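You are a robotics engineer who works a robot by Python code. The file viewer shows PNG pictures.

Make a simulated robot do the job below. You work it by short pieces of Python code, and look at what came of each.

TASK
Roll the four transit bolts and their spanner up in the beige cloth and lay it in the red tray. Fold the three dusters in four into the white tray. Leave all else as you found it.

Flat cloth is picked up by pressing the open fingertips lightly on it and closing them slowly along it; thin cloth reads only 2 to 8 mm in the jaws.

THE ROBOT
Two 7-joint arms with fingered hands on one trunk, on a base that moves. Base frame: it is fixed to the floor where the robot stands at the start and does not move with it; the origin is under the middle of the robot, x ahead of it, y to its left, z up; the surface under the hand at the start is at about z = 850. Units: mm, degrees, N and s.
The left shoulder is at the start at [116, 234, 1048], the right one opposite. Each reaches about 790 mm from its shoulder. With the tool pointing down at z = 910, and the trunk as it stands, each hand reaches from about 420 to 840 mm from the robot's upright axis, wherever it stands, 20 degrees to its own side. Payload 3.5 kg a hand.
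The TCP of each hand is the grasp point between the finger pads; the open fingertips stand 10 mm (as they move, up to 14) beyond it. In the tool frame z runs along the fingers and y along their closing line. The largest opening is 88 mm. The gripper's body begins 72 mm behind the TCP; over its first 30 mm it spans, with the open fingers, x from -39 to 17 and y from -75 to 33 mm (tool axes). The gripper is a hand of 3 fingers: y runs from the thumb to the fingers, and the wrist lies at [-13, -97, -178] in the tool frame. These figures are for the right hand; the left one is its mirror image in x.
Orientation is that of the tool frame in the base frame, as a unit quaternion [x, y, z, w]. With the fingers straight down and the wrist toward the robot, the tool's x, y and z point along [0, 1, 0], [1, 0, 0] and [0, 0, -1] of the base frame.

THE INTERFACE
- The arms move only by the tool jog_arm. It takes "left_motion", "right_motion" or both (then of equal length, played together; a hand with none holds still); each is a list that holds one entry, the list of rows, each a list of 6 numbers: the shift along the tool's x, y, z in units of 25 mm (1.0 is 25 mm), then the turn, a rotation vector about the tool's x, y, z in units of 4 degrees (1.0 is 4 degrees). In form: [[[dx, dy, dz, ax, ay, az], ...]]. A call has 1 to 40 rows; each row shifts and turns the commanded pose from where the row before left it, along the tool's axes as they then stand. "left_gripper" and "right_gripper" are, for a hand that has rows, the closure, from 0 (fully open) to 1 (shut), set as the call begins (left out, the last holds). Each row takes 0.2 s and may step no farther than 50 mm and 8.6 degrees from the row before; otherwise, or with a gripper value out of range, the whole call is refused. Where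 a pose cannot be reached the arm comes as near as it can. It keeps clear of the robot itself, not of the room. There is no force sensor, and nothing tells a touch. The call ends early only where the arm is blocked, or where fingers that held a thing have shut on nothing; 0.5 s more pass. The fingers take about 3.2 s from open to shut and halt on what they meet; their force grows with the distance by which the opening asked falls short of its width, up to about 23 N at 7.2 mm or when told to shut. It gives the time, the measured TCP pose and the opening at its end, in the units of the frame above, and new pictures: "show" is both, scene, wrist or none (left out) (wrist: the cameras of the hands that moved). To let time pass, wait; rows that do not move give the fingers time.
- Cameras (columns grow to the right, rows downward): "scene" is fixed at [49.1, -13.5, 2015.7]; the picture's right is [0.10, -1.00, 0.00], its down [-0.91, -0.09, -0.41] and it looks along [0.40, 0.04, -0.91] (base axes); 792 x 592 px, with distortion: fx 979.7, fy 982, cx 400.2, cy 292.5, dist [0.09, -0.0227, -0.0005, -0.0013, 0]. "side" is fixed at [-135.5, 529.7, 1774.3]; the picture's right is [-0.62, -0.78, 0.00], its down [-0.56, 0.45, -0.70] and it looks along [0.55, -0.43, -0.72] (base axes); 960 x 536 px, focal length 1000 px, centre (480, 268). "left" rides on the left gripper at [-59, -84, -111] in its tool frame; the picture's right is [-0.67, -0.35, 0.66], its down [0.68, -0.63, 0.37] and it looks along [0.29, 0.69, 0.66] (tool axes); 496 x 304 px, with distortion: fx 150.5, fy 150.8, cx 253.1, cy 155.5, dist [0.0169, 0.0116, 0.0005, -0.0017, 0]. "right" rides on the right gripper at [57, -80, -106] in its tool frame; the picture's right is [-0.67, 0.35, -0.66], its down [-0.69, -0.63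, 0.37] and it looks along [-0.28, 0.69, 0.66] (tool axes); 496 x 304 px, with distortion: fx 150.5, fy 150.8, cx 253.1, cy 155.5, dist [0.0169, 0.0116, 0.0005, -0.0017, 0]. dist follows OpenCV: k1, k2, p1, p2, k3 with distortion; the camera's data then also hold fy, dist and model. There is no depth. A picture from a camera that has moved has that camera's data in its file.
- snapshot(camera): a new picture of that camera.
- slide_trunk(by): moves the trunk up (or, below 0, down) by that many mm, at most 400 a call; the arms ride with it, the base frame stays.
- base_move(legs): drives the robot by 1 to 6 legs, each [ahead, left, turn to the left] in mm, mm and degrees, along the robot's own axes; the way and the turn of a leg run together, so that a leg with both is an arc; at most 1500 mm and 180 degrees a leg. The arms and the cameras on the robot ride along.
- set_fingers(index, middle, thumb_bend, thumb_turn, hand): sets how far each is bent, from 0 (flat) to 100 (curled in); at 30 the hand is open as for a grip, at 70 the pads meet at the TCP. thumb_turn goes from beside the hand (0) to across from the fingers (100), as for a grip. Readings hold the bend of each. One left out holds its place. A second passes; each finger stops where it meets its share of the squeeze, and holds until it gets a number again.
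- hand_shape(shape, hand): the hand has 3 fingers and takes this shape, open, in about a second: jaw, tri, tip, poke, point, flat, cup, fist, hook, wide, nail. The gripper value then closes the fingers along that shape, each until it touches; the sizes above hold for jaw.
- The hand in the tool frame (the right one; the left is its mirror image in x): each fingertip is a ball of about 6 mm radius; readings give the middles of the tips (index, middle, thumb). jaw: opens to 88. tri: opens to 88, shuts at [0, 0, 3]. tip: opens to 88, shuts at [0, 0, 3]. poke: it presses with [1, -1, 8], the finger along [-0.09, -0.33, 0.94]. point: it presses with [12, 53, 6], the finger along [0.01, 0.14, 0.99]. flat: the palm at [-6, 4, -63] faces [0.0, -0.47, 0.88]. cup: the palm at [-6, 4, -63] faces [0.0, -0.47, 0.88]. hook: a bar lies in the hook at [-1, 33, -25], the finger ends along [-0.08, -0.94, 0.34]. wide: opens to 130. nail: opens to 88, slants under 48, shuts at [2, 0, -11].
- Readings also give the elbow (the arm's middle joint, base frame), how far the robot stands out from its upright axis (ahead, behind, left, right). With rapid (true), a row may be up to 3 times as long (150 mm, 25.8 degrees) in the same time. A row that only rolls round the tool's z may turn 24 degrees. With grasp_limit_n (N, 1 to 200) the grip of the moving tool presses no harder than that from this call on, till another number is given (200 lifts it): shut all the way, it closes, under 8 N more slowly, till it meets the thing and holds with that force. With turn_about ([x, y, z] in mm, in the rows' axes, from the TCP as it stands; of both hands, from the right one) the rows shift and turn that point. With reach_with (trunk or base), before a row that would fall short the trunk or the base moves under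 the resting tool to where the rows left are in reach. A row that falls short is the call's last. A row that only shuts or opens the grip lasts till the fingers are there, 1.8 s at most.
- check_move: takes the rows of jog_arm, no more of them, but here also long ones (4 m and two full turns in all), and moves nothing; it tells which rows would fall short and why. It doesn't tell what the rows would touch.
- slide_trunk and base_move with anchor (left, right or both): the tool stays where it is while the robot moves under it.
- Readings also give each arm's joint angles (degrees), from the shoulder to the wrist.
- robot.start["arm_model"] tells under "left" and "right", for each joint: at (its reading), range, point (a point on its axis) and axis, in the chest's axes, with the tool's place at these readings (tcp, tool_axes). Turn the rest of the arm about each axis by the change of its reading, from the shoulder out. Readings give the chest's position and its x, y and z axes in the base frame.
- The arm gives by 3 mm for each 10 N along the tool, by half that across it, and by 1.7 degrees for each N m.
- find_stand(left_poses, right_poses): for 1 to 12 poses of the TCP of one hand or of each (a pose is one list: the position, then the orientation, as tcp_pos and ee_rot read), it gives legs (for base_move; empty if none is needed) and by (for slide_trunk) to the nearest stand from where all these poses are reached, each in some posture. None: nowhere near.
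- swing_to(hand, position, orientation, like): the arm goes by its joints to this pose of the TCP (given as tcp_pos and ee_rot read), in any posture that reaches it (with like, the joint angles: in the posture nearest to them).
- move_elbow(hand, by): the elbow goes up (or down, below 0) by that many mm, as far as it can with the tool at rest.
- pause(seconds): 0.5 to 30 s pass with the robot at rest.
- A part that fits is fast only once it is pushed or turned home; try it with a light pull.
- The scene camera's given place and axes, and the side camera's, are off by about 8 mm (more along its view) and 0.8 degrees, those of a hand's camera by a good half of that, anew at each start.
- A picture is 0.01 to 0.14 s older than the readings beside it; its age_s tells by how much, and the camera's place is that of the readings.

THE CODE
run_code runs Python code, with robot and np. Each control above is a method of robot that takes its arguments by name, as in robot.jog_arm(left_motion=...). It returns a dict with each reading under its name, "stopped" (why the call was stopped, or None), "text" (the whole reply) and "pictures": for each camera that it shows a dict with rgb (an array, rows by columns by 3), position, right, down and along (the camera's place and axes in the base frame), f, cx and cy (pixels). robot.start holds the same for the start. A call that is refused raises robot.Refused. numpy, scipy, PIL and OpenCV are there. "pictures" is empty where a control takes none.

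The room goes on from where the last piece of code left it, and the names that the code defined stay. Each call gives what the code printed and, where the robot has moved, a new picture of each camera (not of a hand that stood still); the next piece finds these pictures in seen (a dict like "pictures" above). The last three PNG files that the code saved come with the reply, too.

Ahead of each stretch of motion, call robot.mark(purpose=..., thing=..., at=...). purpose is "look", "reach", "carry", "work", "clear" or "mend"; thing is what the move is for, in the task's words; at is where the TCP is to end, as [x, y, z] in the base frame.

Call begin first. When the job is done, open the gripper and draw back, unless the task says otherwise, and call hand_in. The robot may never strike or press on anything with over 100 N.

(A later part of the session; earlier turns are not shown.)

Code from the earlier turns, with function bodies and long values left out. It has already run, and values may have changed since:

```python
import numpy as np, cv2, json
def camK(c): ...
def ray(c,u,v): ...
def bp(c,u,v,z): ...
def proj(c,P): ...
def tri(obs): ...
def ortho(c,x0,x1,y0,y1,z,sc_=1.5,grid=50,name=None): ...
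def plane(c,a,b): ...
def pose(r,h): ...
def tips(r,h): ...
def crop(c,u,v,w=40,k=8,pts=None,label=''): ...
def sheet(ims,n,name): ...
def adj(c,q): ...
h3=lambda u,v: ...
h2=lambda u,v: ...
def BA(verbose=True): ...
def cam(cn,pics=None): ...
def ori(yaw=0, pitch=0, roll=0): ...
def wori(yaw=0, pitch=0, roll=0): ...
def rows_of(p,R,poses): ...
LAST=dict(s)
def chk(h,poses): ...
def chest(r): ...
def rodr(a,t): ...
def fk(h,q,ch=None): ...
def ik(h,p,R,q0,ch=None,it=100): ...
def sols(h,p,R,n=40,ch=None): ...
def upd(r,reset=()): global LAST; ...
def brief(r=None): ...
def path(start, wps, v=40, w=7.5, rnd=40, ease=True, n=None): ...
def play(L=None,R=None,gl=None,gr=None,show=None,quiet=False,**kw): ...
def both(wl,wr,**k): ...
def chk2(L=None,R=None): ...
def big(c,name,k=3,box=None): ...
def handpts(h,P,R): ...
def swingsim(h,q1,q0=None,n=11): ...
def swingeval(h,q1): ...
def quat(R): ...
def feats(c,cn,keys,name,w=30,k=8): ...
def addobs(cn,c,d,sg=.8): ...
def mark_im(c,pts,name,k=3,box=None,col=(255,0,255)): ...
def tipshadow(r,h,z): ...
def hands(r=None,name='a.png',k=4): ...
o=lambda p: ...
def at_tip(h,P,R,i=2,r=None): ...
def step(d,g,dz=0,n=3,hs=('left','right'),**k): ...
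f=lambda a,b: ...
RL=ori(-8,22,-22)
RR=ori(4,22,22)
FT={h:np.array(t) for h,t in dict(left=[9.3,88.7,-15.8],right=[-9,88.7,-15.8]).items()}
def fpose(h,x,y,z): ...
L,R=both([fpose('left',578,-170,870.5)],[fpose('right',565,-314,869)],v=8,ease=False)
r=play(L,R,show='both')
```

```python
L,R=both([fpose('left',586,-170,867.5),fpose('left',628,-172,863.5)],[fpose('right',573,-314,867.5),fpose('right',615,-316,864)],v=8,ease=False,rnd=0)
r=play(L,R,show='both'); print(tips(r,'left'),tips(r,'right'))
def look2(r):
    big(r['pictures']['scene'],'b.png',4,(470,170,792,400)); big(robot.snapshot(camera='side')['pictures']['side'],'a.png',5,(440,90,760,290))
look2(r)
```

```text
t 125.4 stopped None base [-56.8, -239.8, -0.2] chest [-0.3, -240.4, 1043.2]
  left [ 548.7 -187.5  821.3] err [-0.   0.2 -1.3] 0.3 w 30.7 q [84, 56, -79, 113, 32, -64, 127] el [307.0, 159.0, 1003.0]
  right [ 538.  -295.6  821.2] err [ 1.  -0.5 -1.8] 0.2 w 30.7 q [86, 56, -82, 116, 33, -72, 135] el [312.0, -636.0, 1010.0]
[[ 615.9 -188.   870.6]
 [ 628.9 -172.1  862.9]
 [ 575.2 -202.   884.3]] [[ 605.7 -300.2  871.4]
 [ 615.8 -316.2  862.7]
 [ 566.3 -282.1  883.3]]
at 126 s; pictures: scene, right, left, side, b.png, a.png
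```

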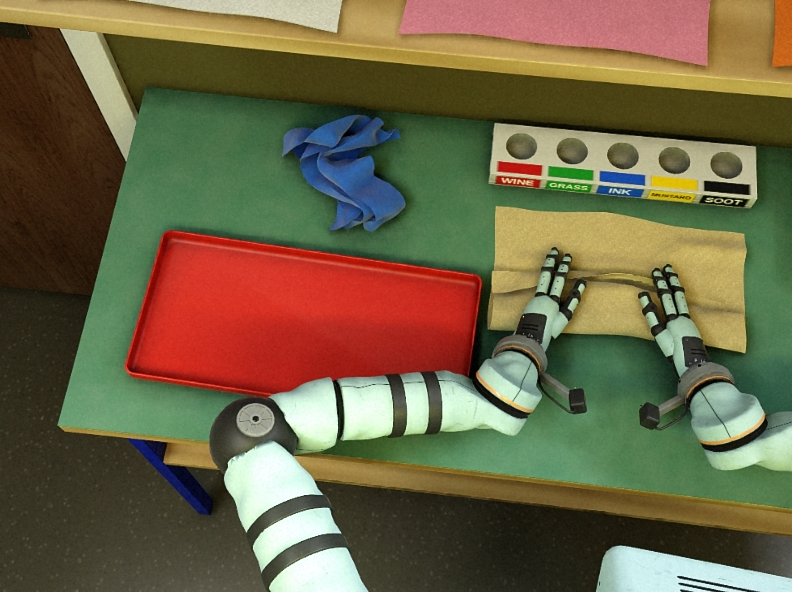

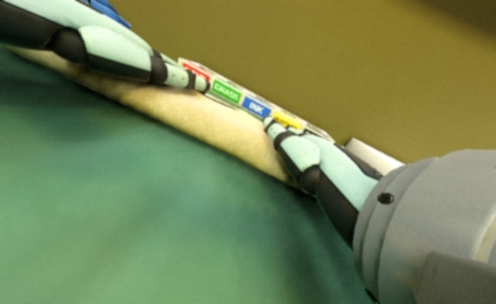

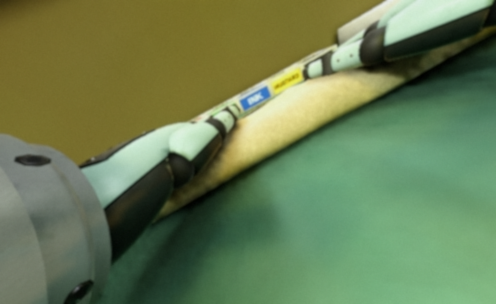

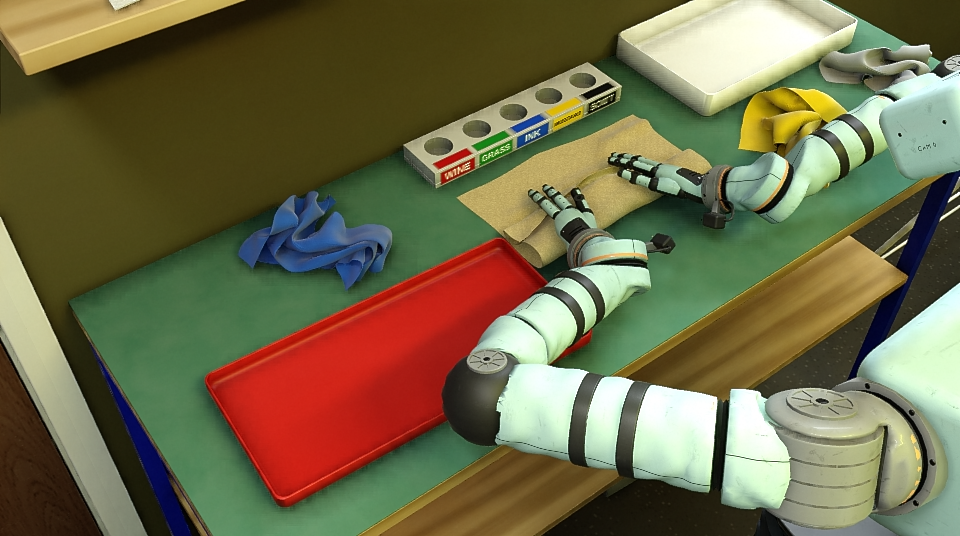

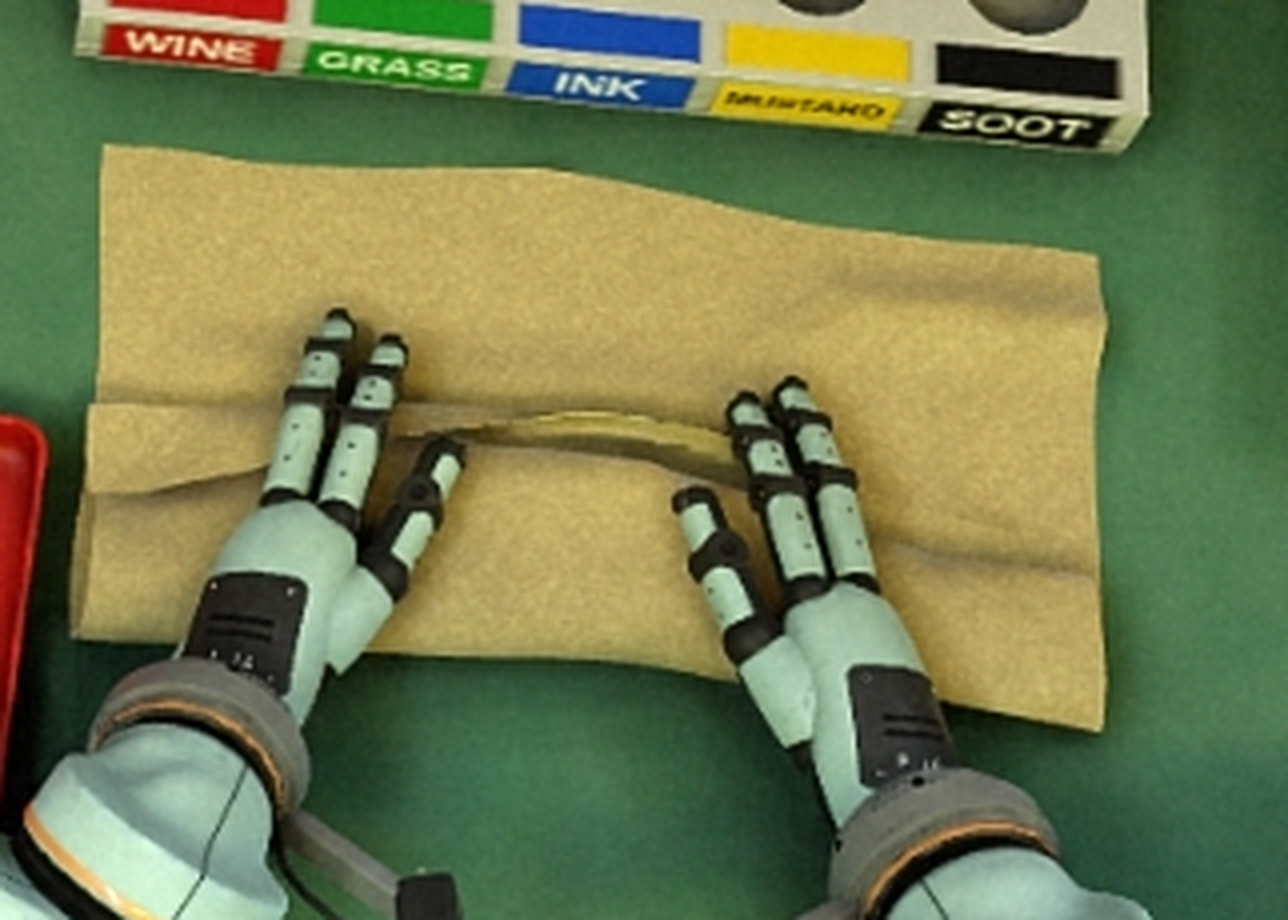

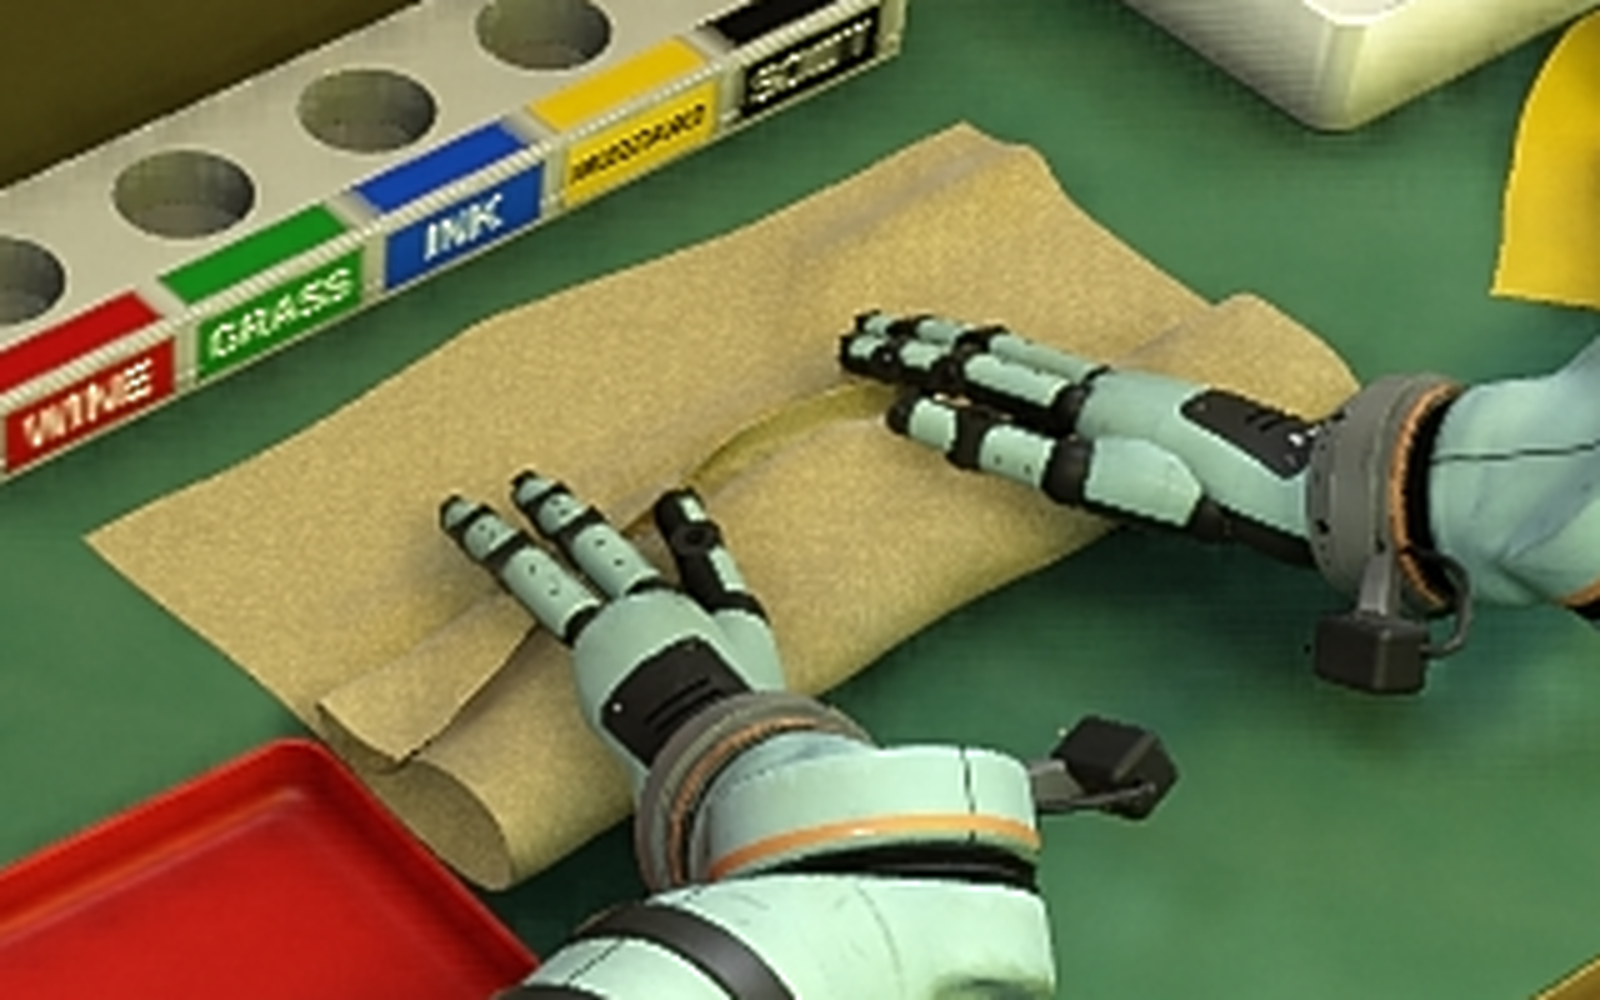

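```python
L,R=both([fpose('left',622,-172,895),fpose('left',555,-166,905)],[fpose('right',610,-316,895),fpose('right',548,-316,905)],v=20,rnd=20)
r=play(L,R,show='both'); look2(r)
ortho(cam('scene',r['pictures']),470,720,-440,-50,868,sc_=3.5,grid=20,name='c.png');
```

```text
t 127.5 stopped None base [-56.8, -239.8, -0.2] chest [-0.4, -240.3, 1042.9]
  left [ 476.3 -181.5  862.5] err [ 0.6  0.2 -1.6] 0.3 w 30.7 q [86, 62, -77, 132, 39, -79, 135] el [294.0, 182.0, 1026.0]
  right [ 471.3 -295.7  862. ] err [ 1.3 -0.6 -2. ] 0.1 w 30.7 q [88, 60, -80, 133, 42, -88, 143] el [305.0, -649.0, 1029.0]
at 127 s; pictures: scene, right, left, side, b.png, a.png, c.png
```

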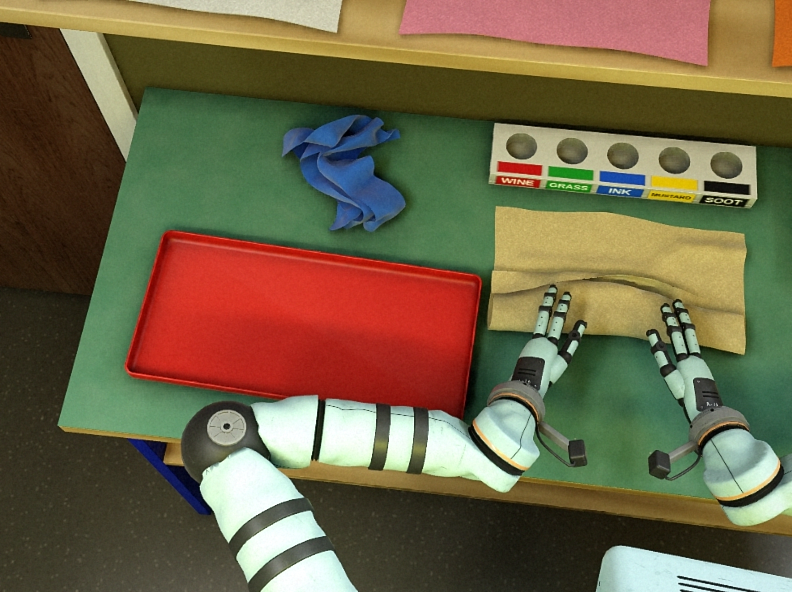

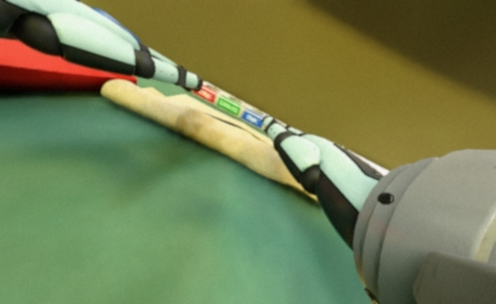

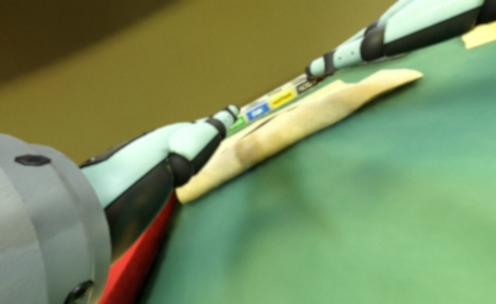

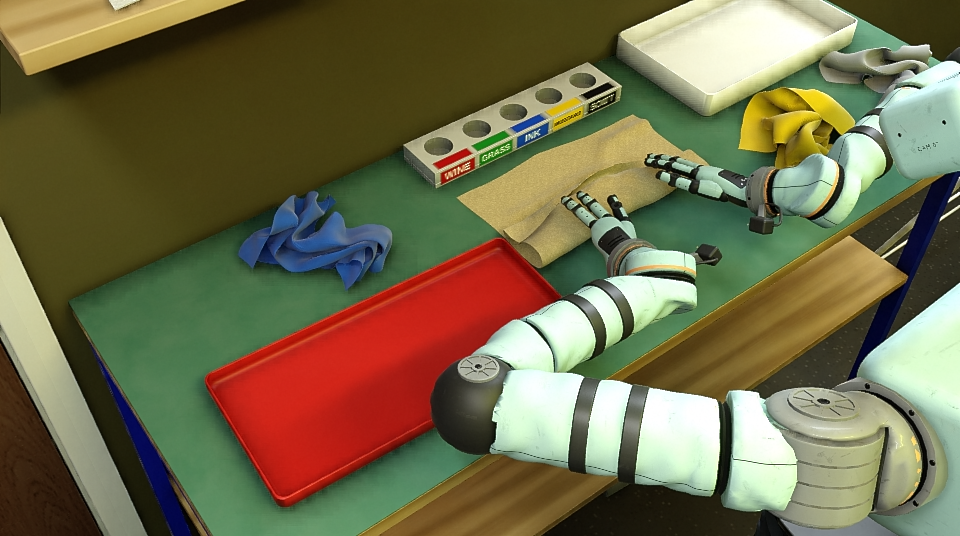

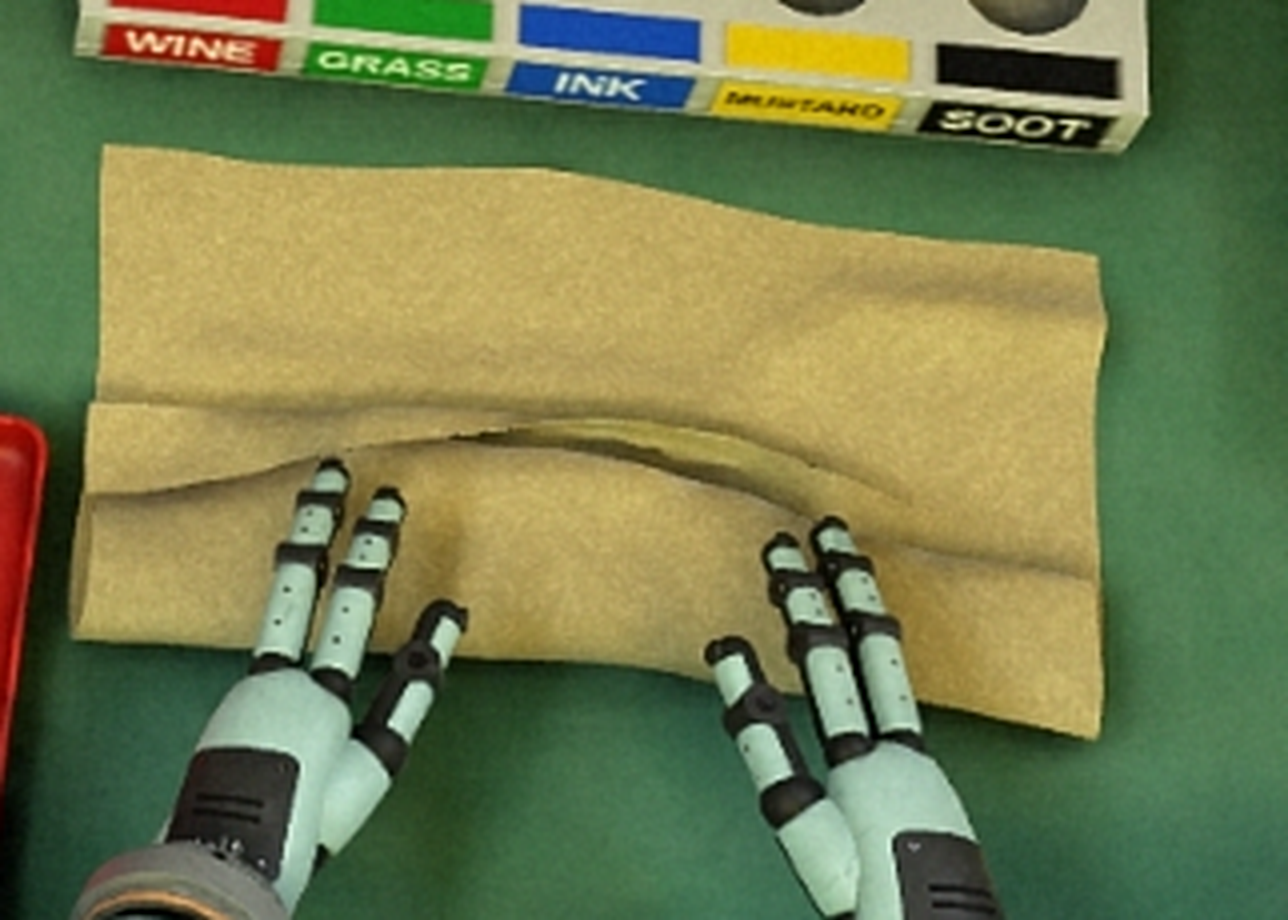

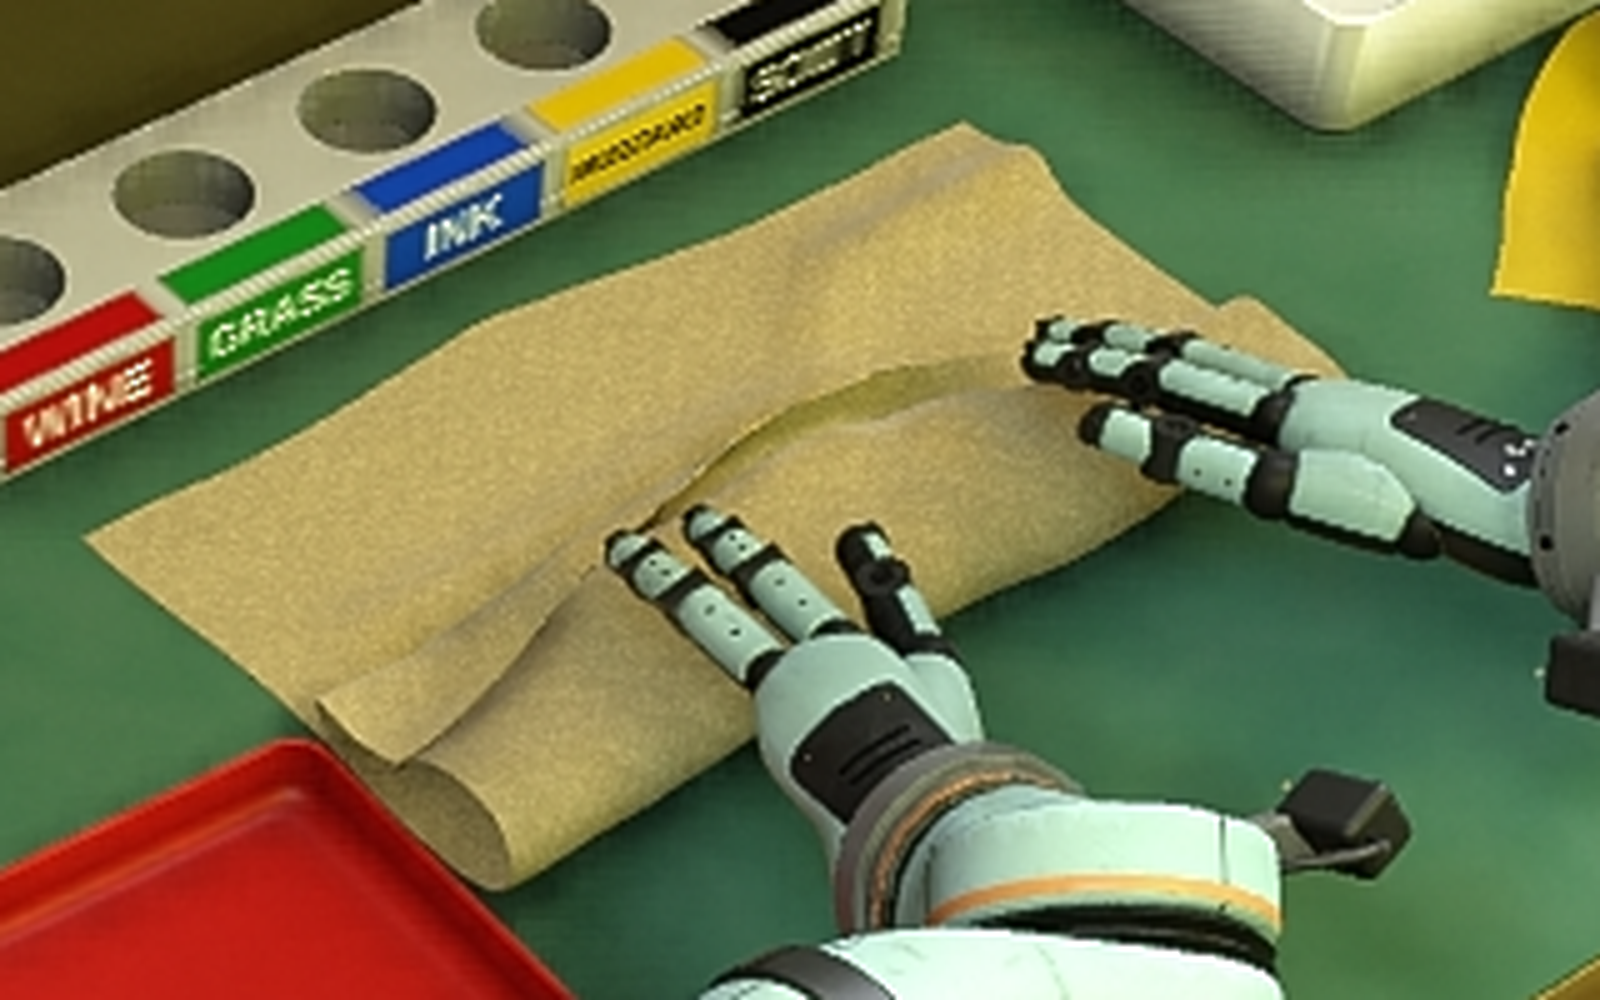

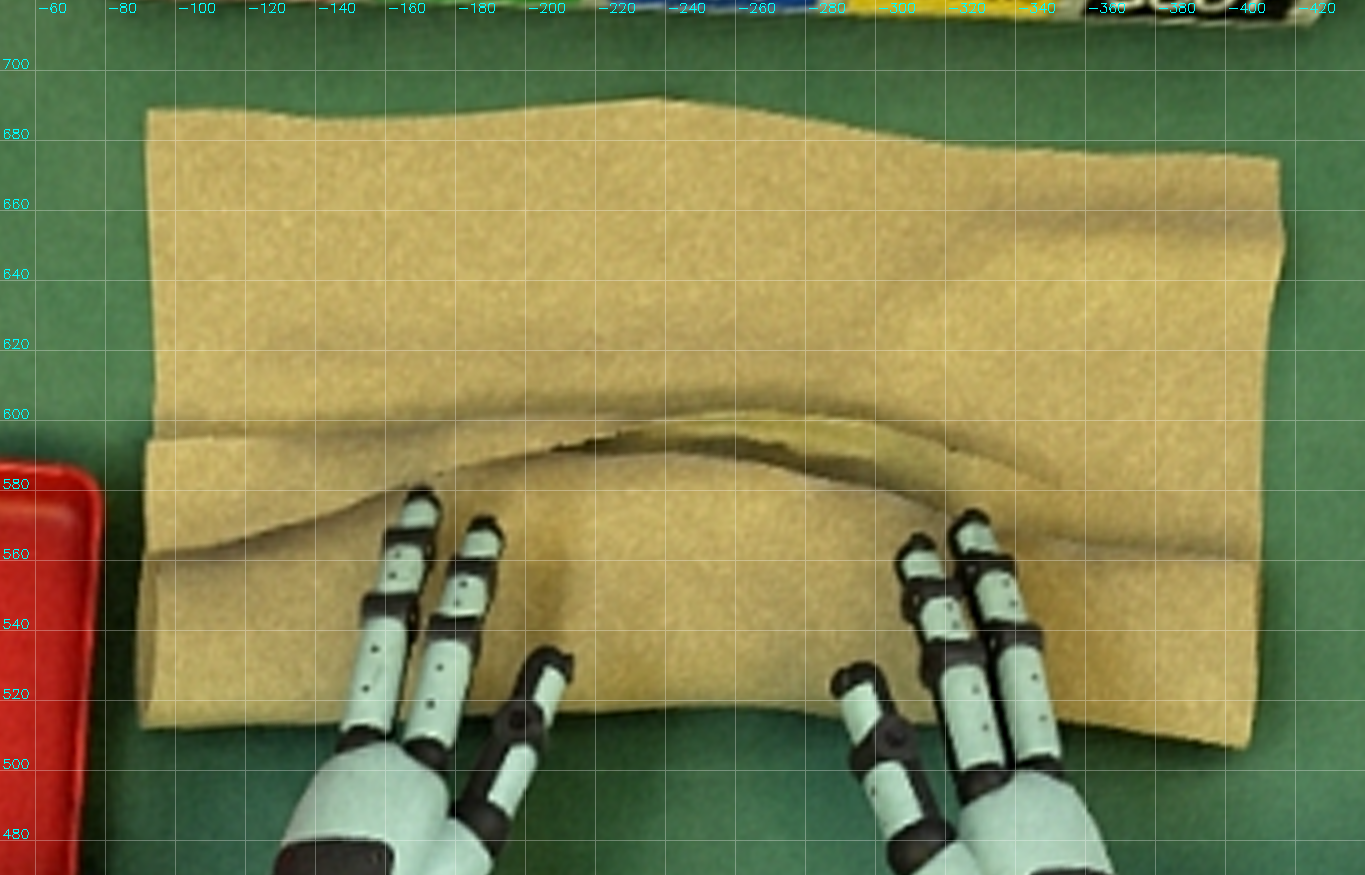

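```python
robot.mark(purpose='mend',thing='tuck the end of the beige cloth against the bolts',at=[553,-160,861])
L,R=both([((530,-160,935),ori(-4,-5,-10))],[((526,-285,935),ori(0,-5,14))],v=30); print(chk2(L,R))
play(L,R,quiet=True)
for h in('left','right'): r=upd(robot.hand_shape(shape='jaw',hand=h)); print(r[h+'_fingertips'],r[h+'_bend'])
brief()
```

```text
every row is in reach
[[-4.9, 52.3, 1.2], [9.7, 51.2, 2.6], [-8.3, -43.7, 3.1]] [28.0, 29.0, 33.0, 89.0]
[[4.8, 51.3, 0.5], [-8.4, 52.0, 3.3], [9.1, -44.3, 3.2]] [30.0, 29.0, 32.0, 89.0]
t 130.9 stopped None base [-56.8, -239.8, -0.2] chest [0.1, -240.3, 1043.1]
  left [ 530.9 -159.4  932.8] err [ 0.9  0.6 -2.2] 0.3 w 83.2 q [110, 60, -79, 104, 98, -78, 94] el [310.9, 143.0, 1124.0]
  right [ 527.  -285.   933.4] err [ 1.   0.  -1.6] 0.3 w 81.1 q [110, 56, -78, 104, 96, -78, 104] el [323.0, -605.0, 1119.0]
at 131 s; pictures: scene, right, left, side
```

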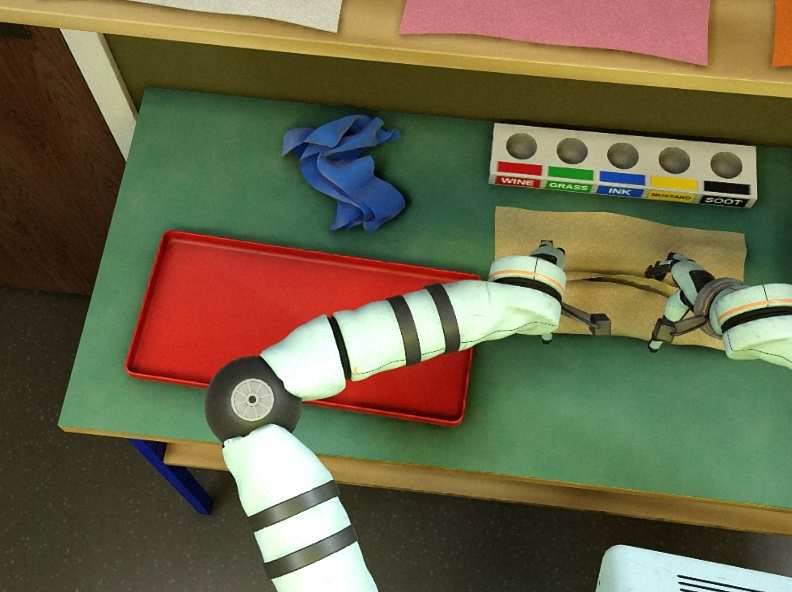

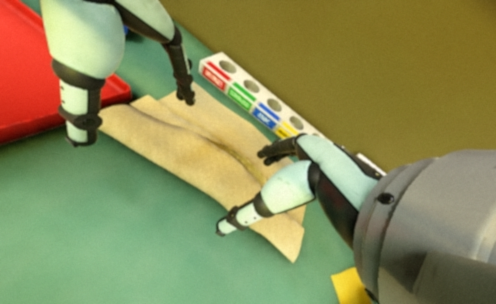

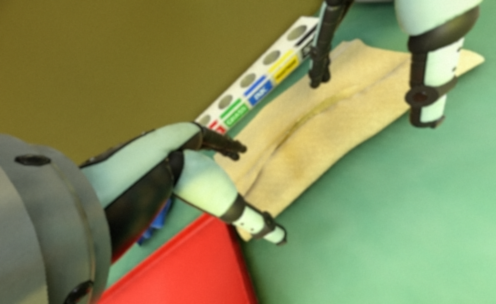

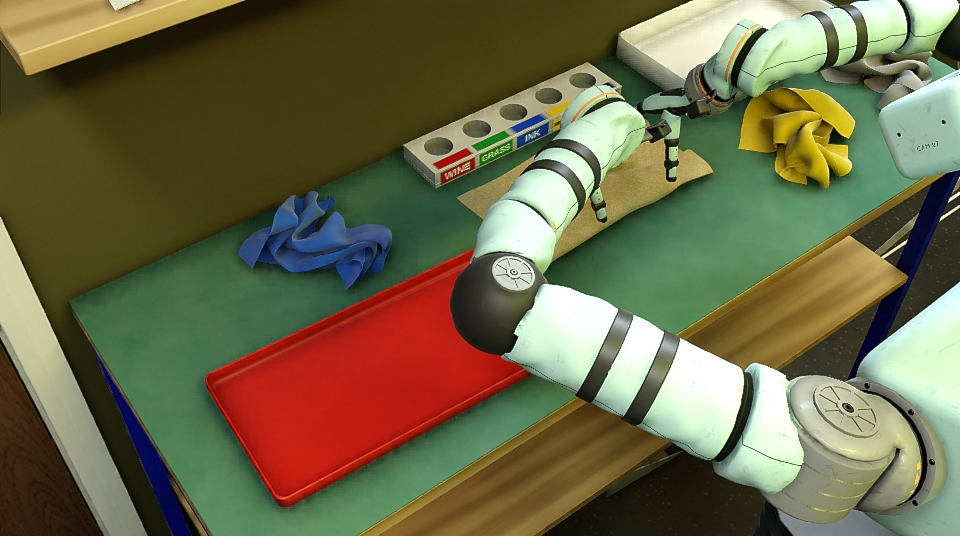

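```python
P={}
for n in ('scene','side','left','right'):
    r=robot.snapshot(camera=n); P[n]=r['pictures'][n]
print(r['text'])
from PIL import Image
big(cam('scene',P),'sc.png',3,(380,230,760,480))
```

```text
taken
at 131 s; pictures: sc.png
```

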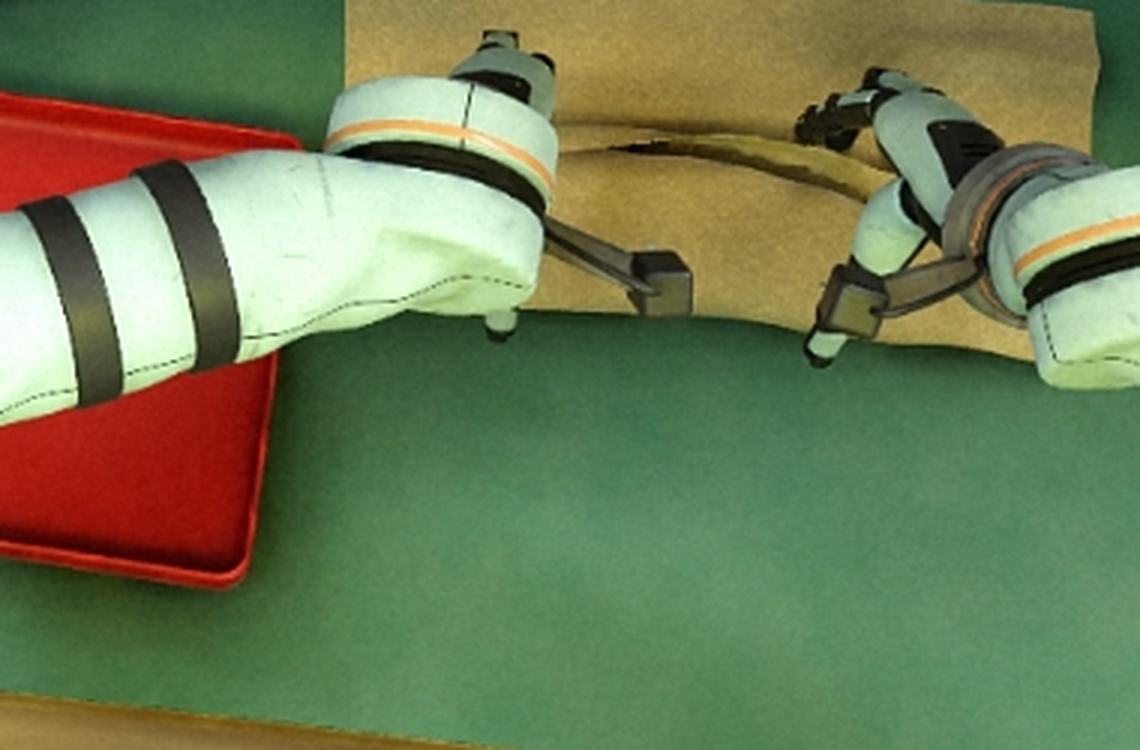

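```python
brief()
big(P['side'],'a.png',5,(440,110,760,290))
big(P['left'],'b.png',3); big(P['right'],'c.png',3)
```

```text
t 130.9 stopped None base [-56.8, -239.8, -0.2] chest [0.1, -240.3, 1043.1]
  left [ 530.9 -159.4  932.8] err [ 0.9  0.6 -2.2] 0.3 w 83.2 q [110, 60, -79, 104, 98, -78, 94] el [310.9, 143.0, 1124.0]
  right [ 527.  -285.   933.4] err [ 1.   0.  -1.6] 0.3 w 81.1 q [110, 56, -78, 104, 96, -78, 104] el [323.0, -605.0, 1119.0]
at 131 s; pictures: a.png, b.png, c.png
```

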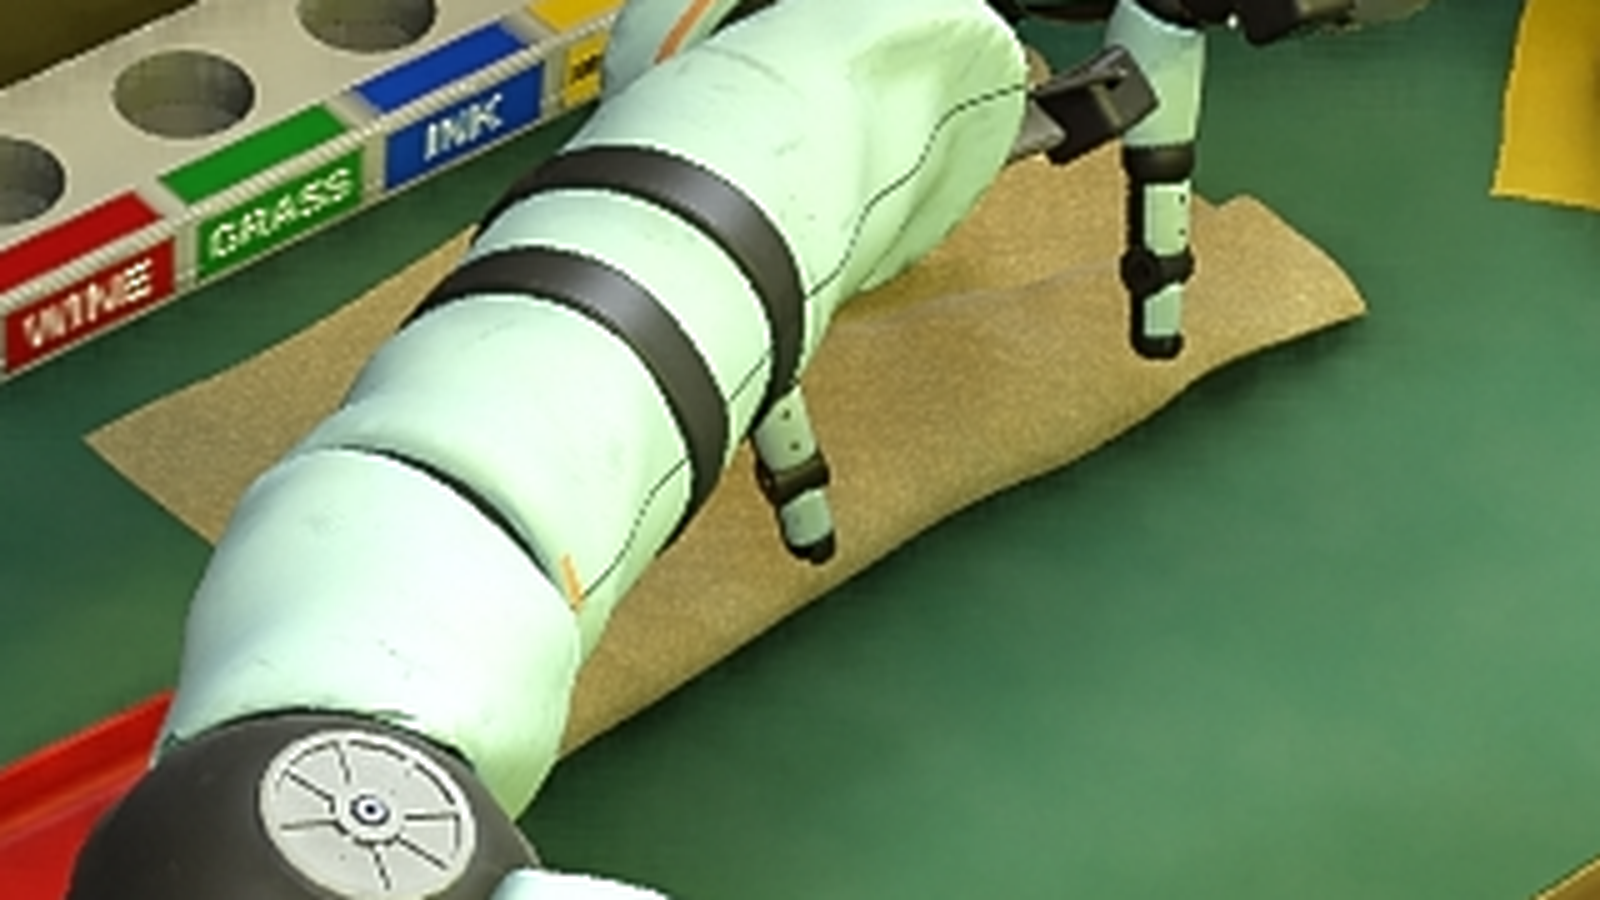

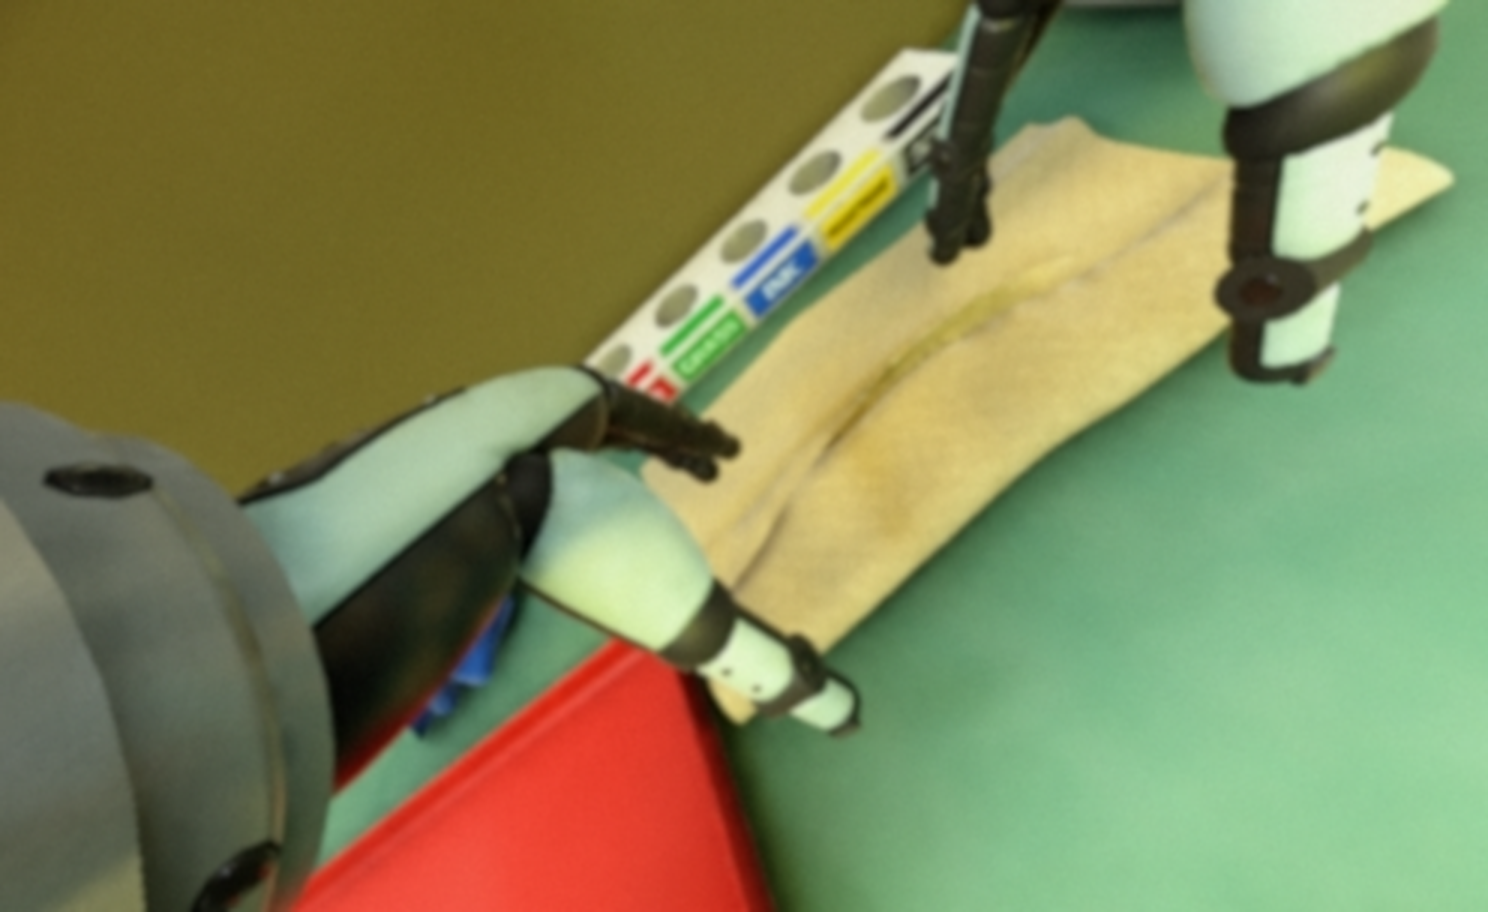

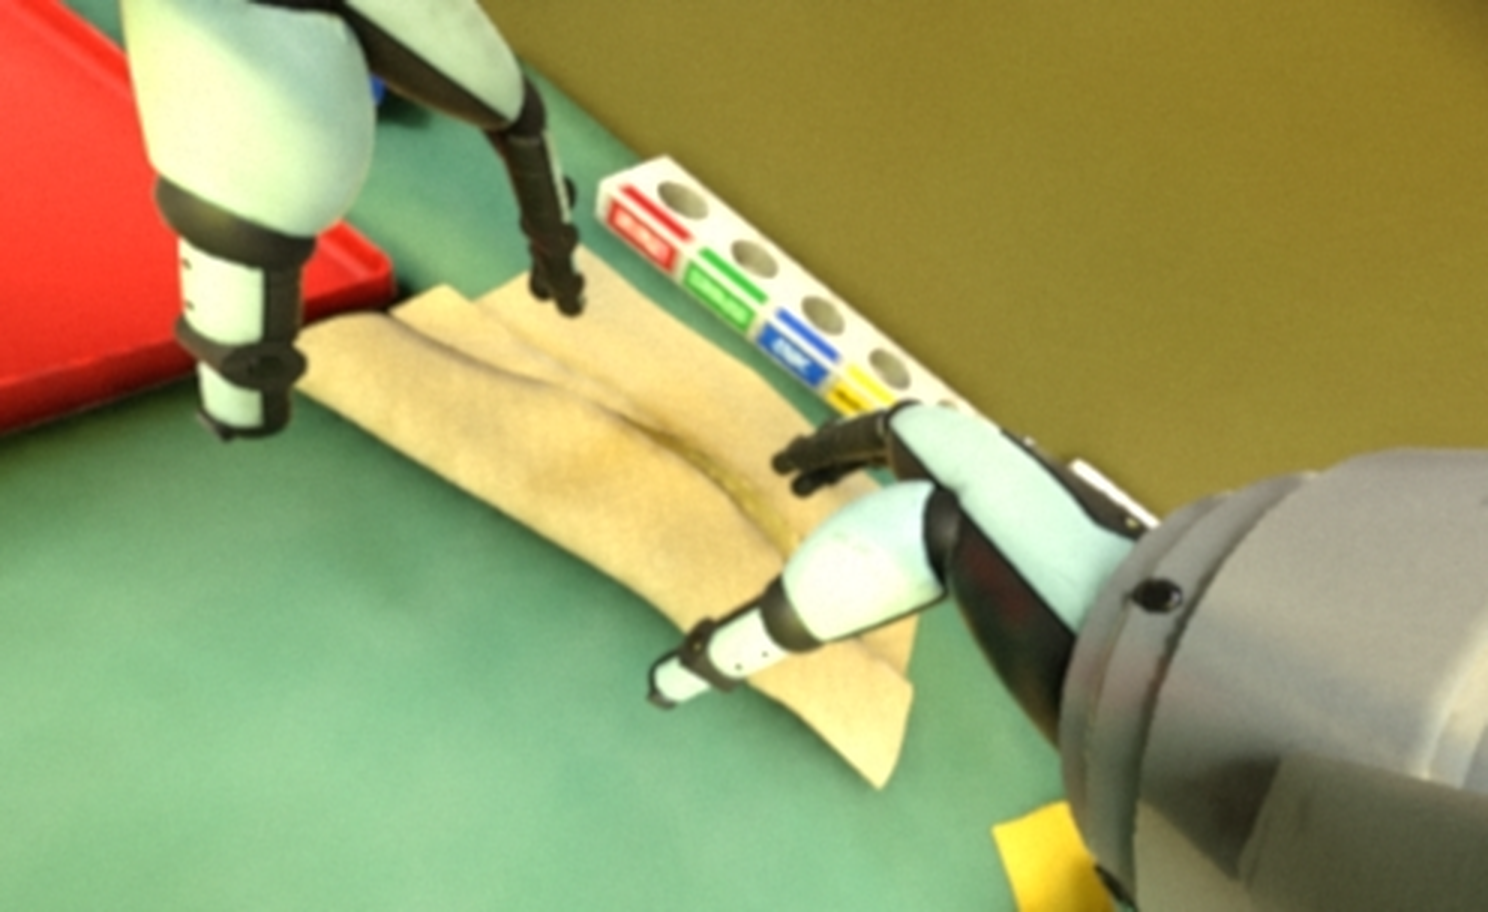

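```python
a=ortho(cam('left',P),470,730,-440,-60,858,sc_=3,grid=20)
b=ortho(cam('right',P),470,730,-440,-60,858,sc_=3,grid=20)
c=ortho(cam('scene',P),470,730,-440,-60,858,sc_=3,grid=20)
Image.fromarray(a).save('a.png');Image.fromarray(b).save('b.png');Image.fromarray(c).save('c.png')
```

```text
at 131 s; pictures: a.png, b.png, c.png
```

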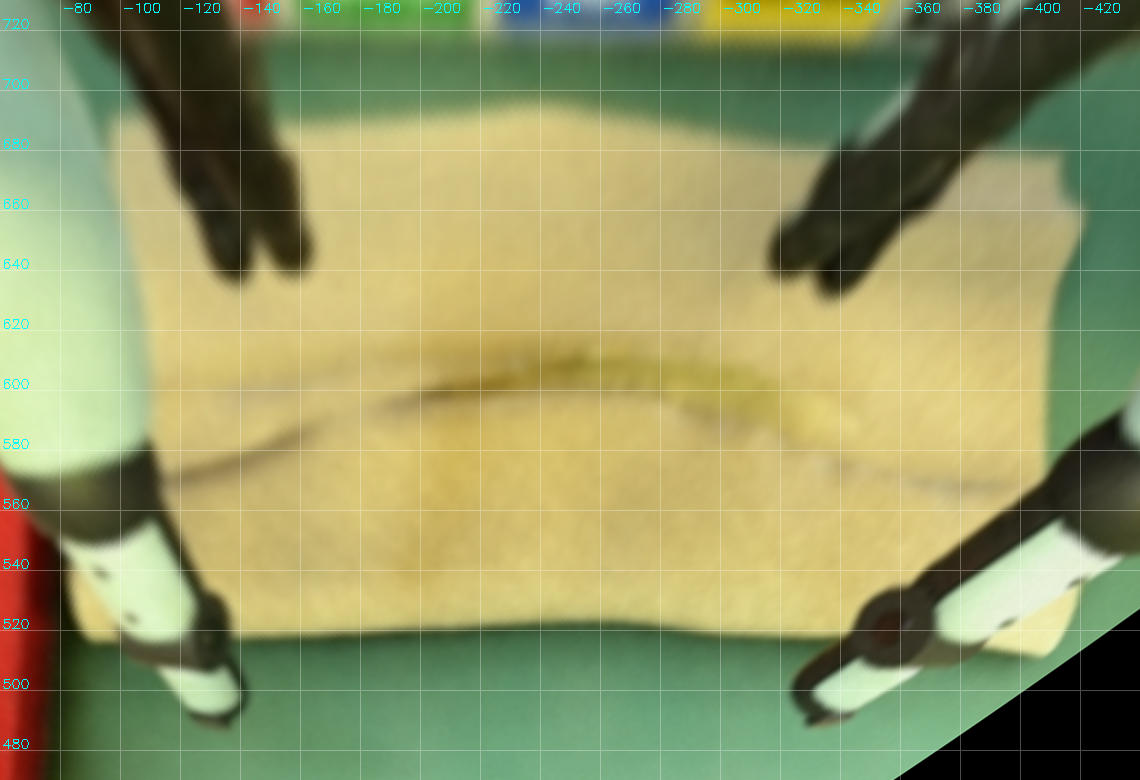

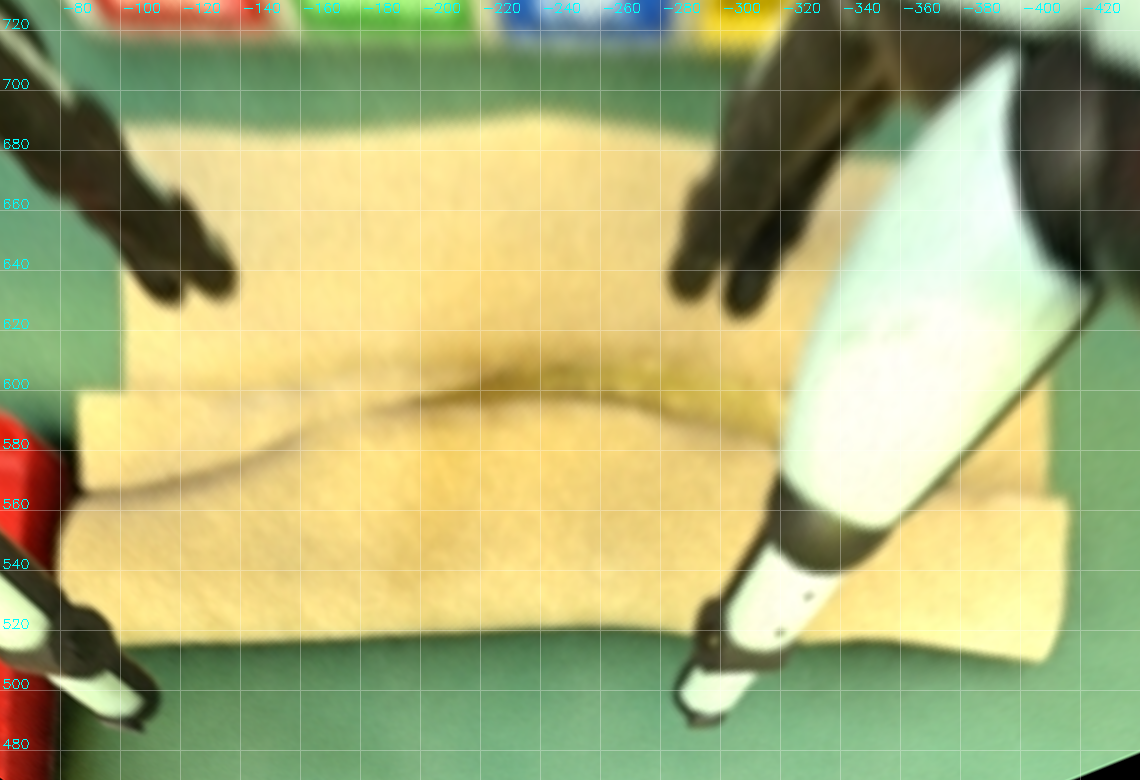

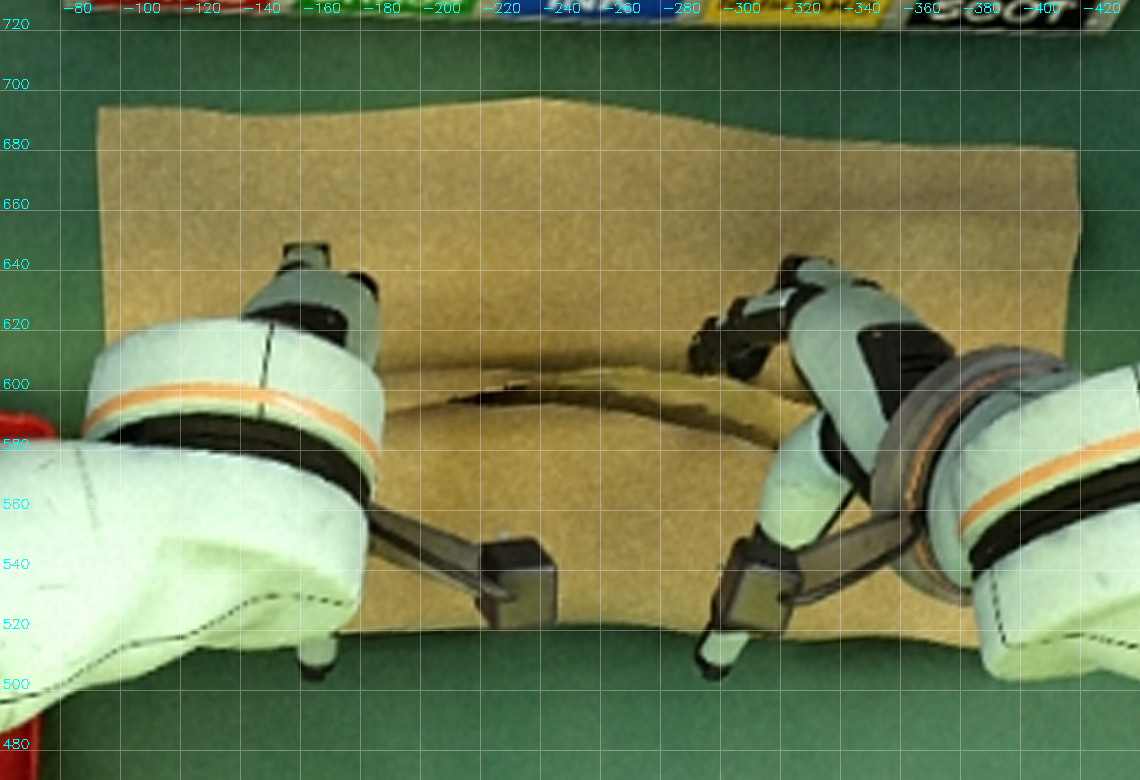

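```python
def low_at(h,x,y,z,R):
    # pose so that the mean of the two fingertips is at x,y and the lower one at height z
    t=np.array(LAST[h+'_fingertips'])[:2]@R.T
    m=t.mean(0); return (np.array([x-m[0],y-m[1],z-t[:,2].min()]),R)
def tp(h,ps):
    return (np.array(LAST[h+'_fingertips'])@ps[1].T+ps[0]).round(1).tolist()
oL=lambda p:ori(-3,p,-10); oR=lambda p:ori(-2,p,14)
wl=[low_at('left',620,-158,885,oL(-20)),low_at('left',618,-158,859,oL(-20))]
wr=[low_at('right',620,-283,885,oR(-20)),low_at('right',618,-283,859,oR(-20))]
L,R=both(wl,wr,v=25,rnd=15)
print(chk2(L,R)); print(tp('left',wl[-1]),tp('right',wr[-1]),len(L))
for h,ps in (('left',wl[-1]),('right',wr[-1])):
    c=np.array([-59,-84,-111]) if h=='left' else np.array([57,-80,-106])
    print(h,ps[0].round(1),'cam',(ps[0]+ps[1]@c).round(0),'wrist',(ps[0]+ps[1]@np.array([13 if h=='left' else -13,-97,-178])).round(0))
```

```text
every row is in reach
[[617.7, -164.8, 862.5], [618.3, -151.2, 859.0], [524.4, -148.2, 895.7]] [[618.4, -277.0, 865.0], [617.6, -289.0, 859.0], [527.5, -276.9, 895.3]] 5
left [ 572.6 -154.3  879.5] cam [ 530. -187. 1021.] wrist [ 545. -105. 1075.]
right [ 570.  -284.3  881.3] cam [ 532. -258. 1018.] wrist [ 538. -344. 1073.]
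at 131 s; pictures: scene, side
```

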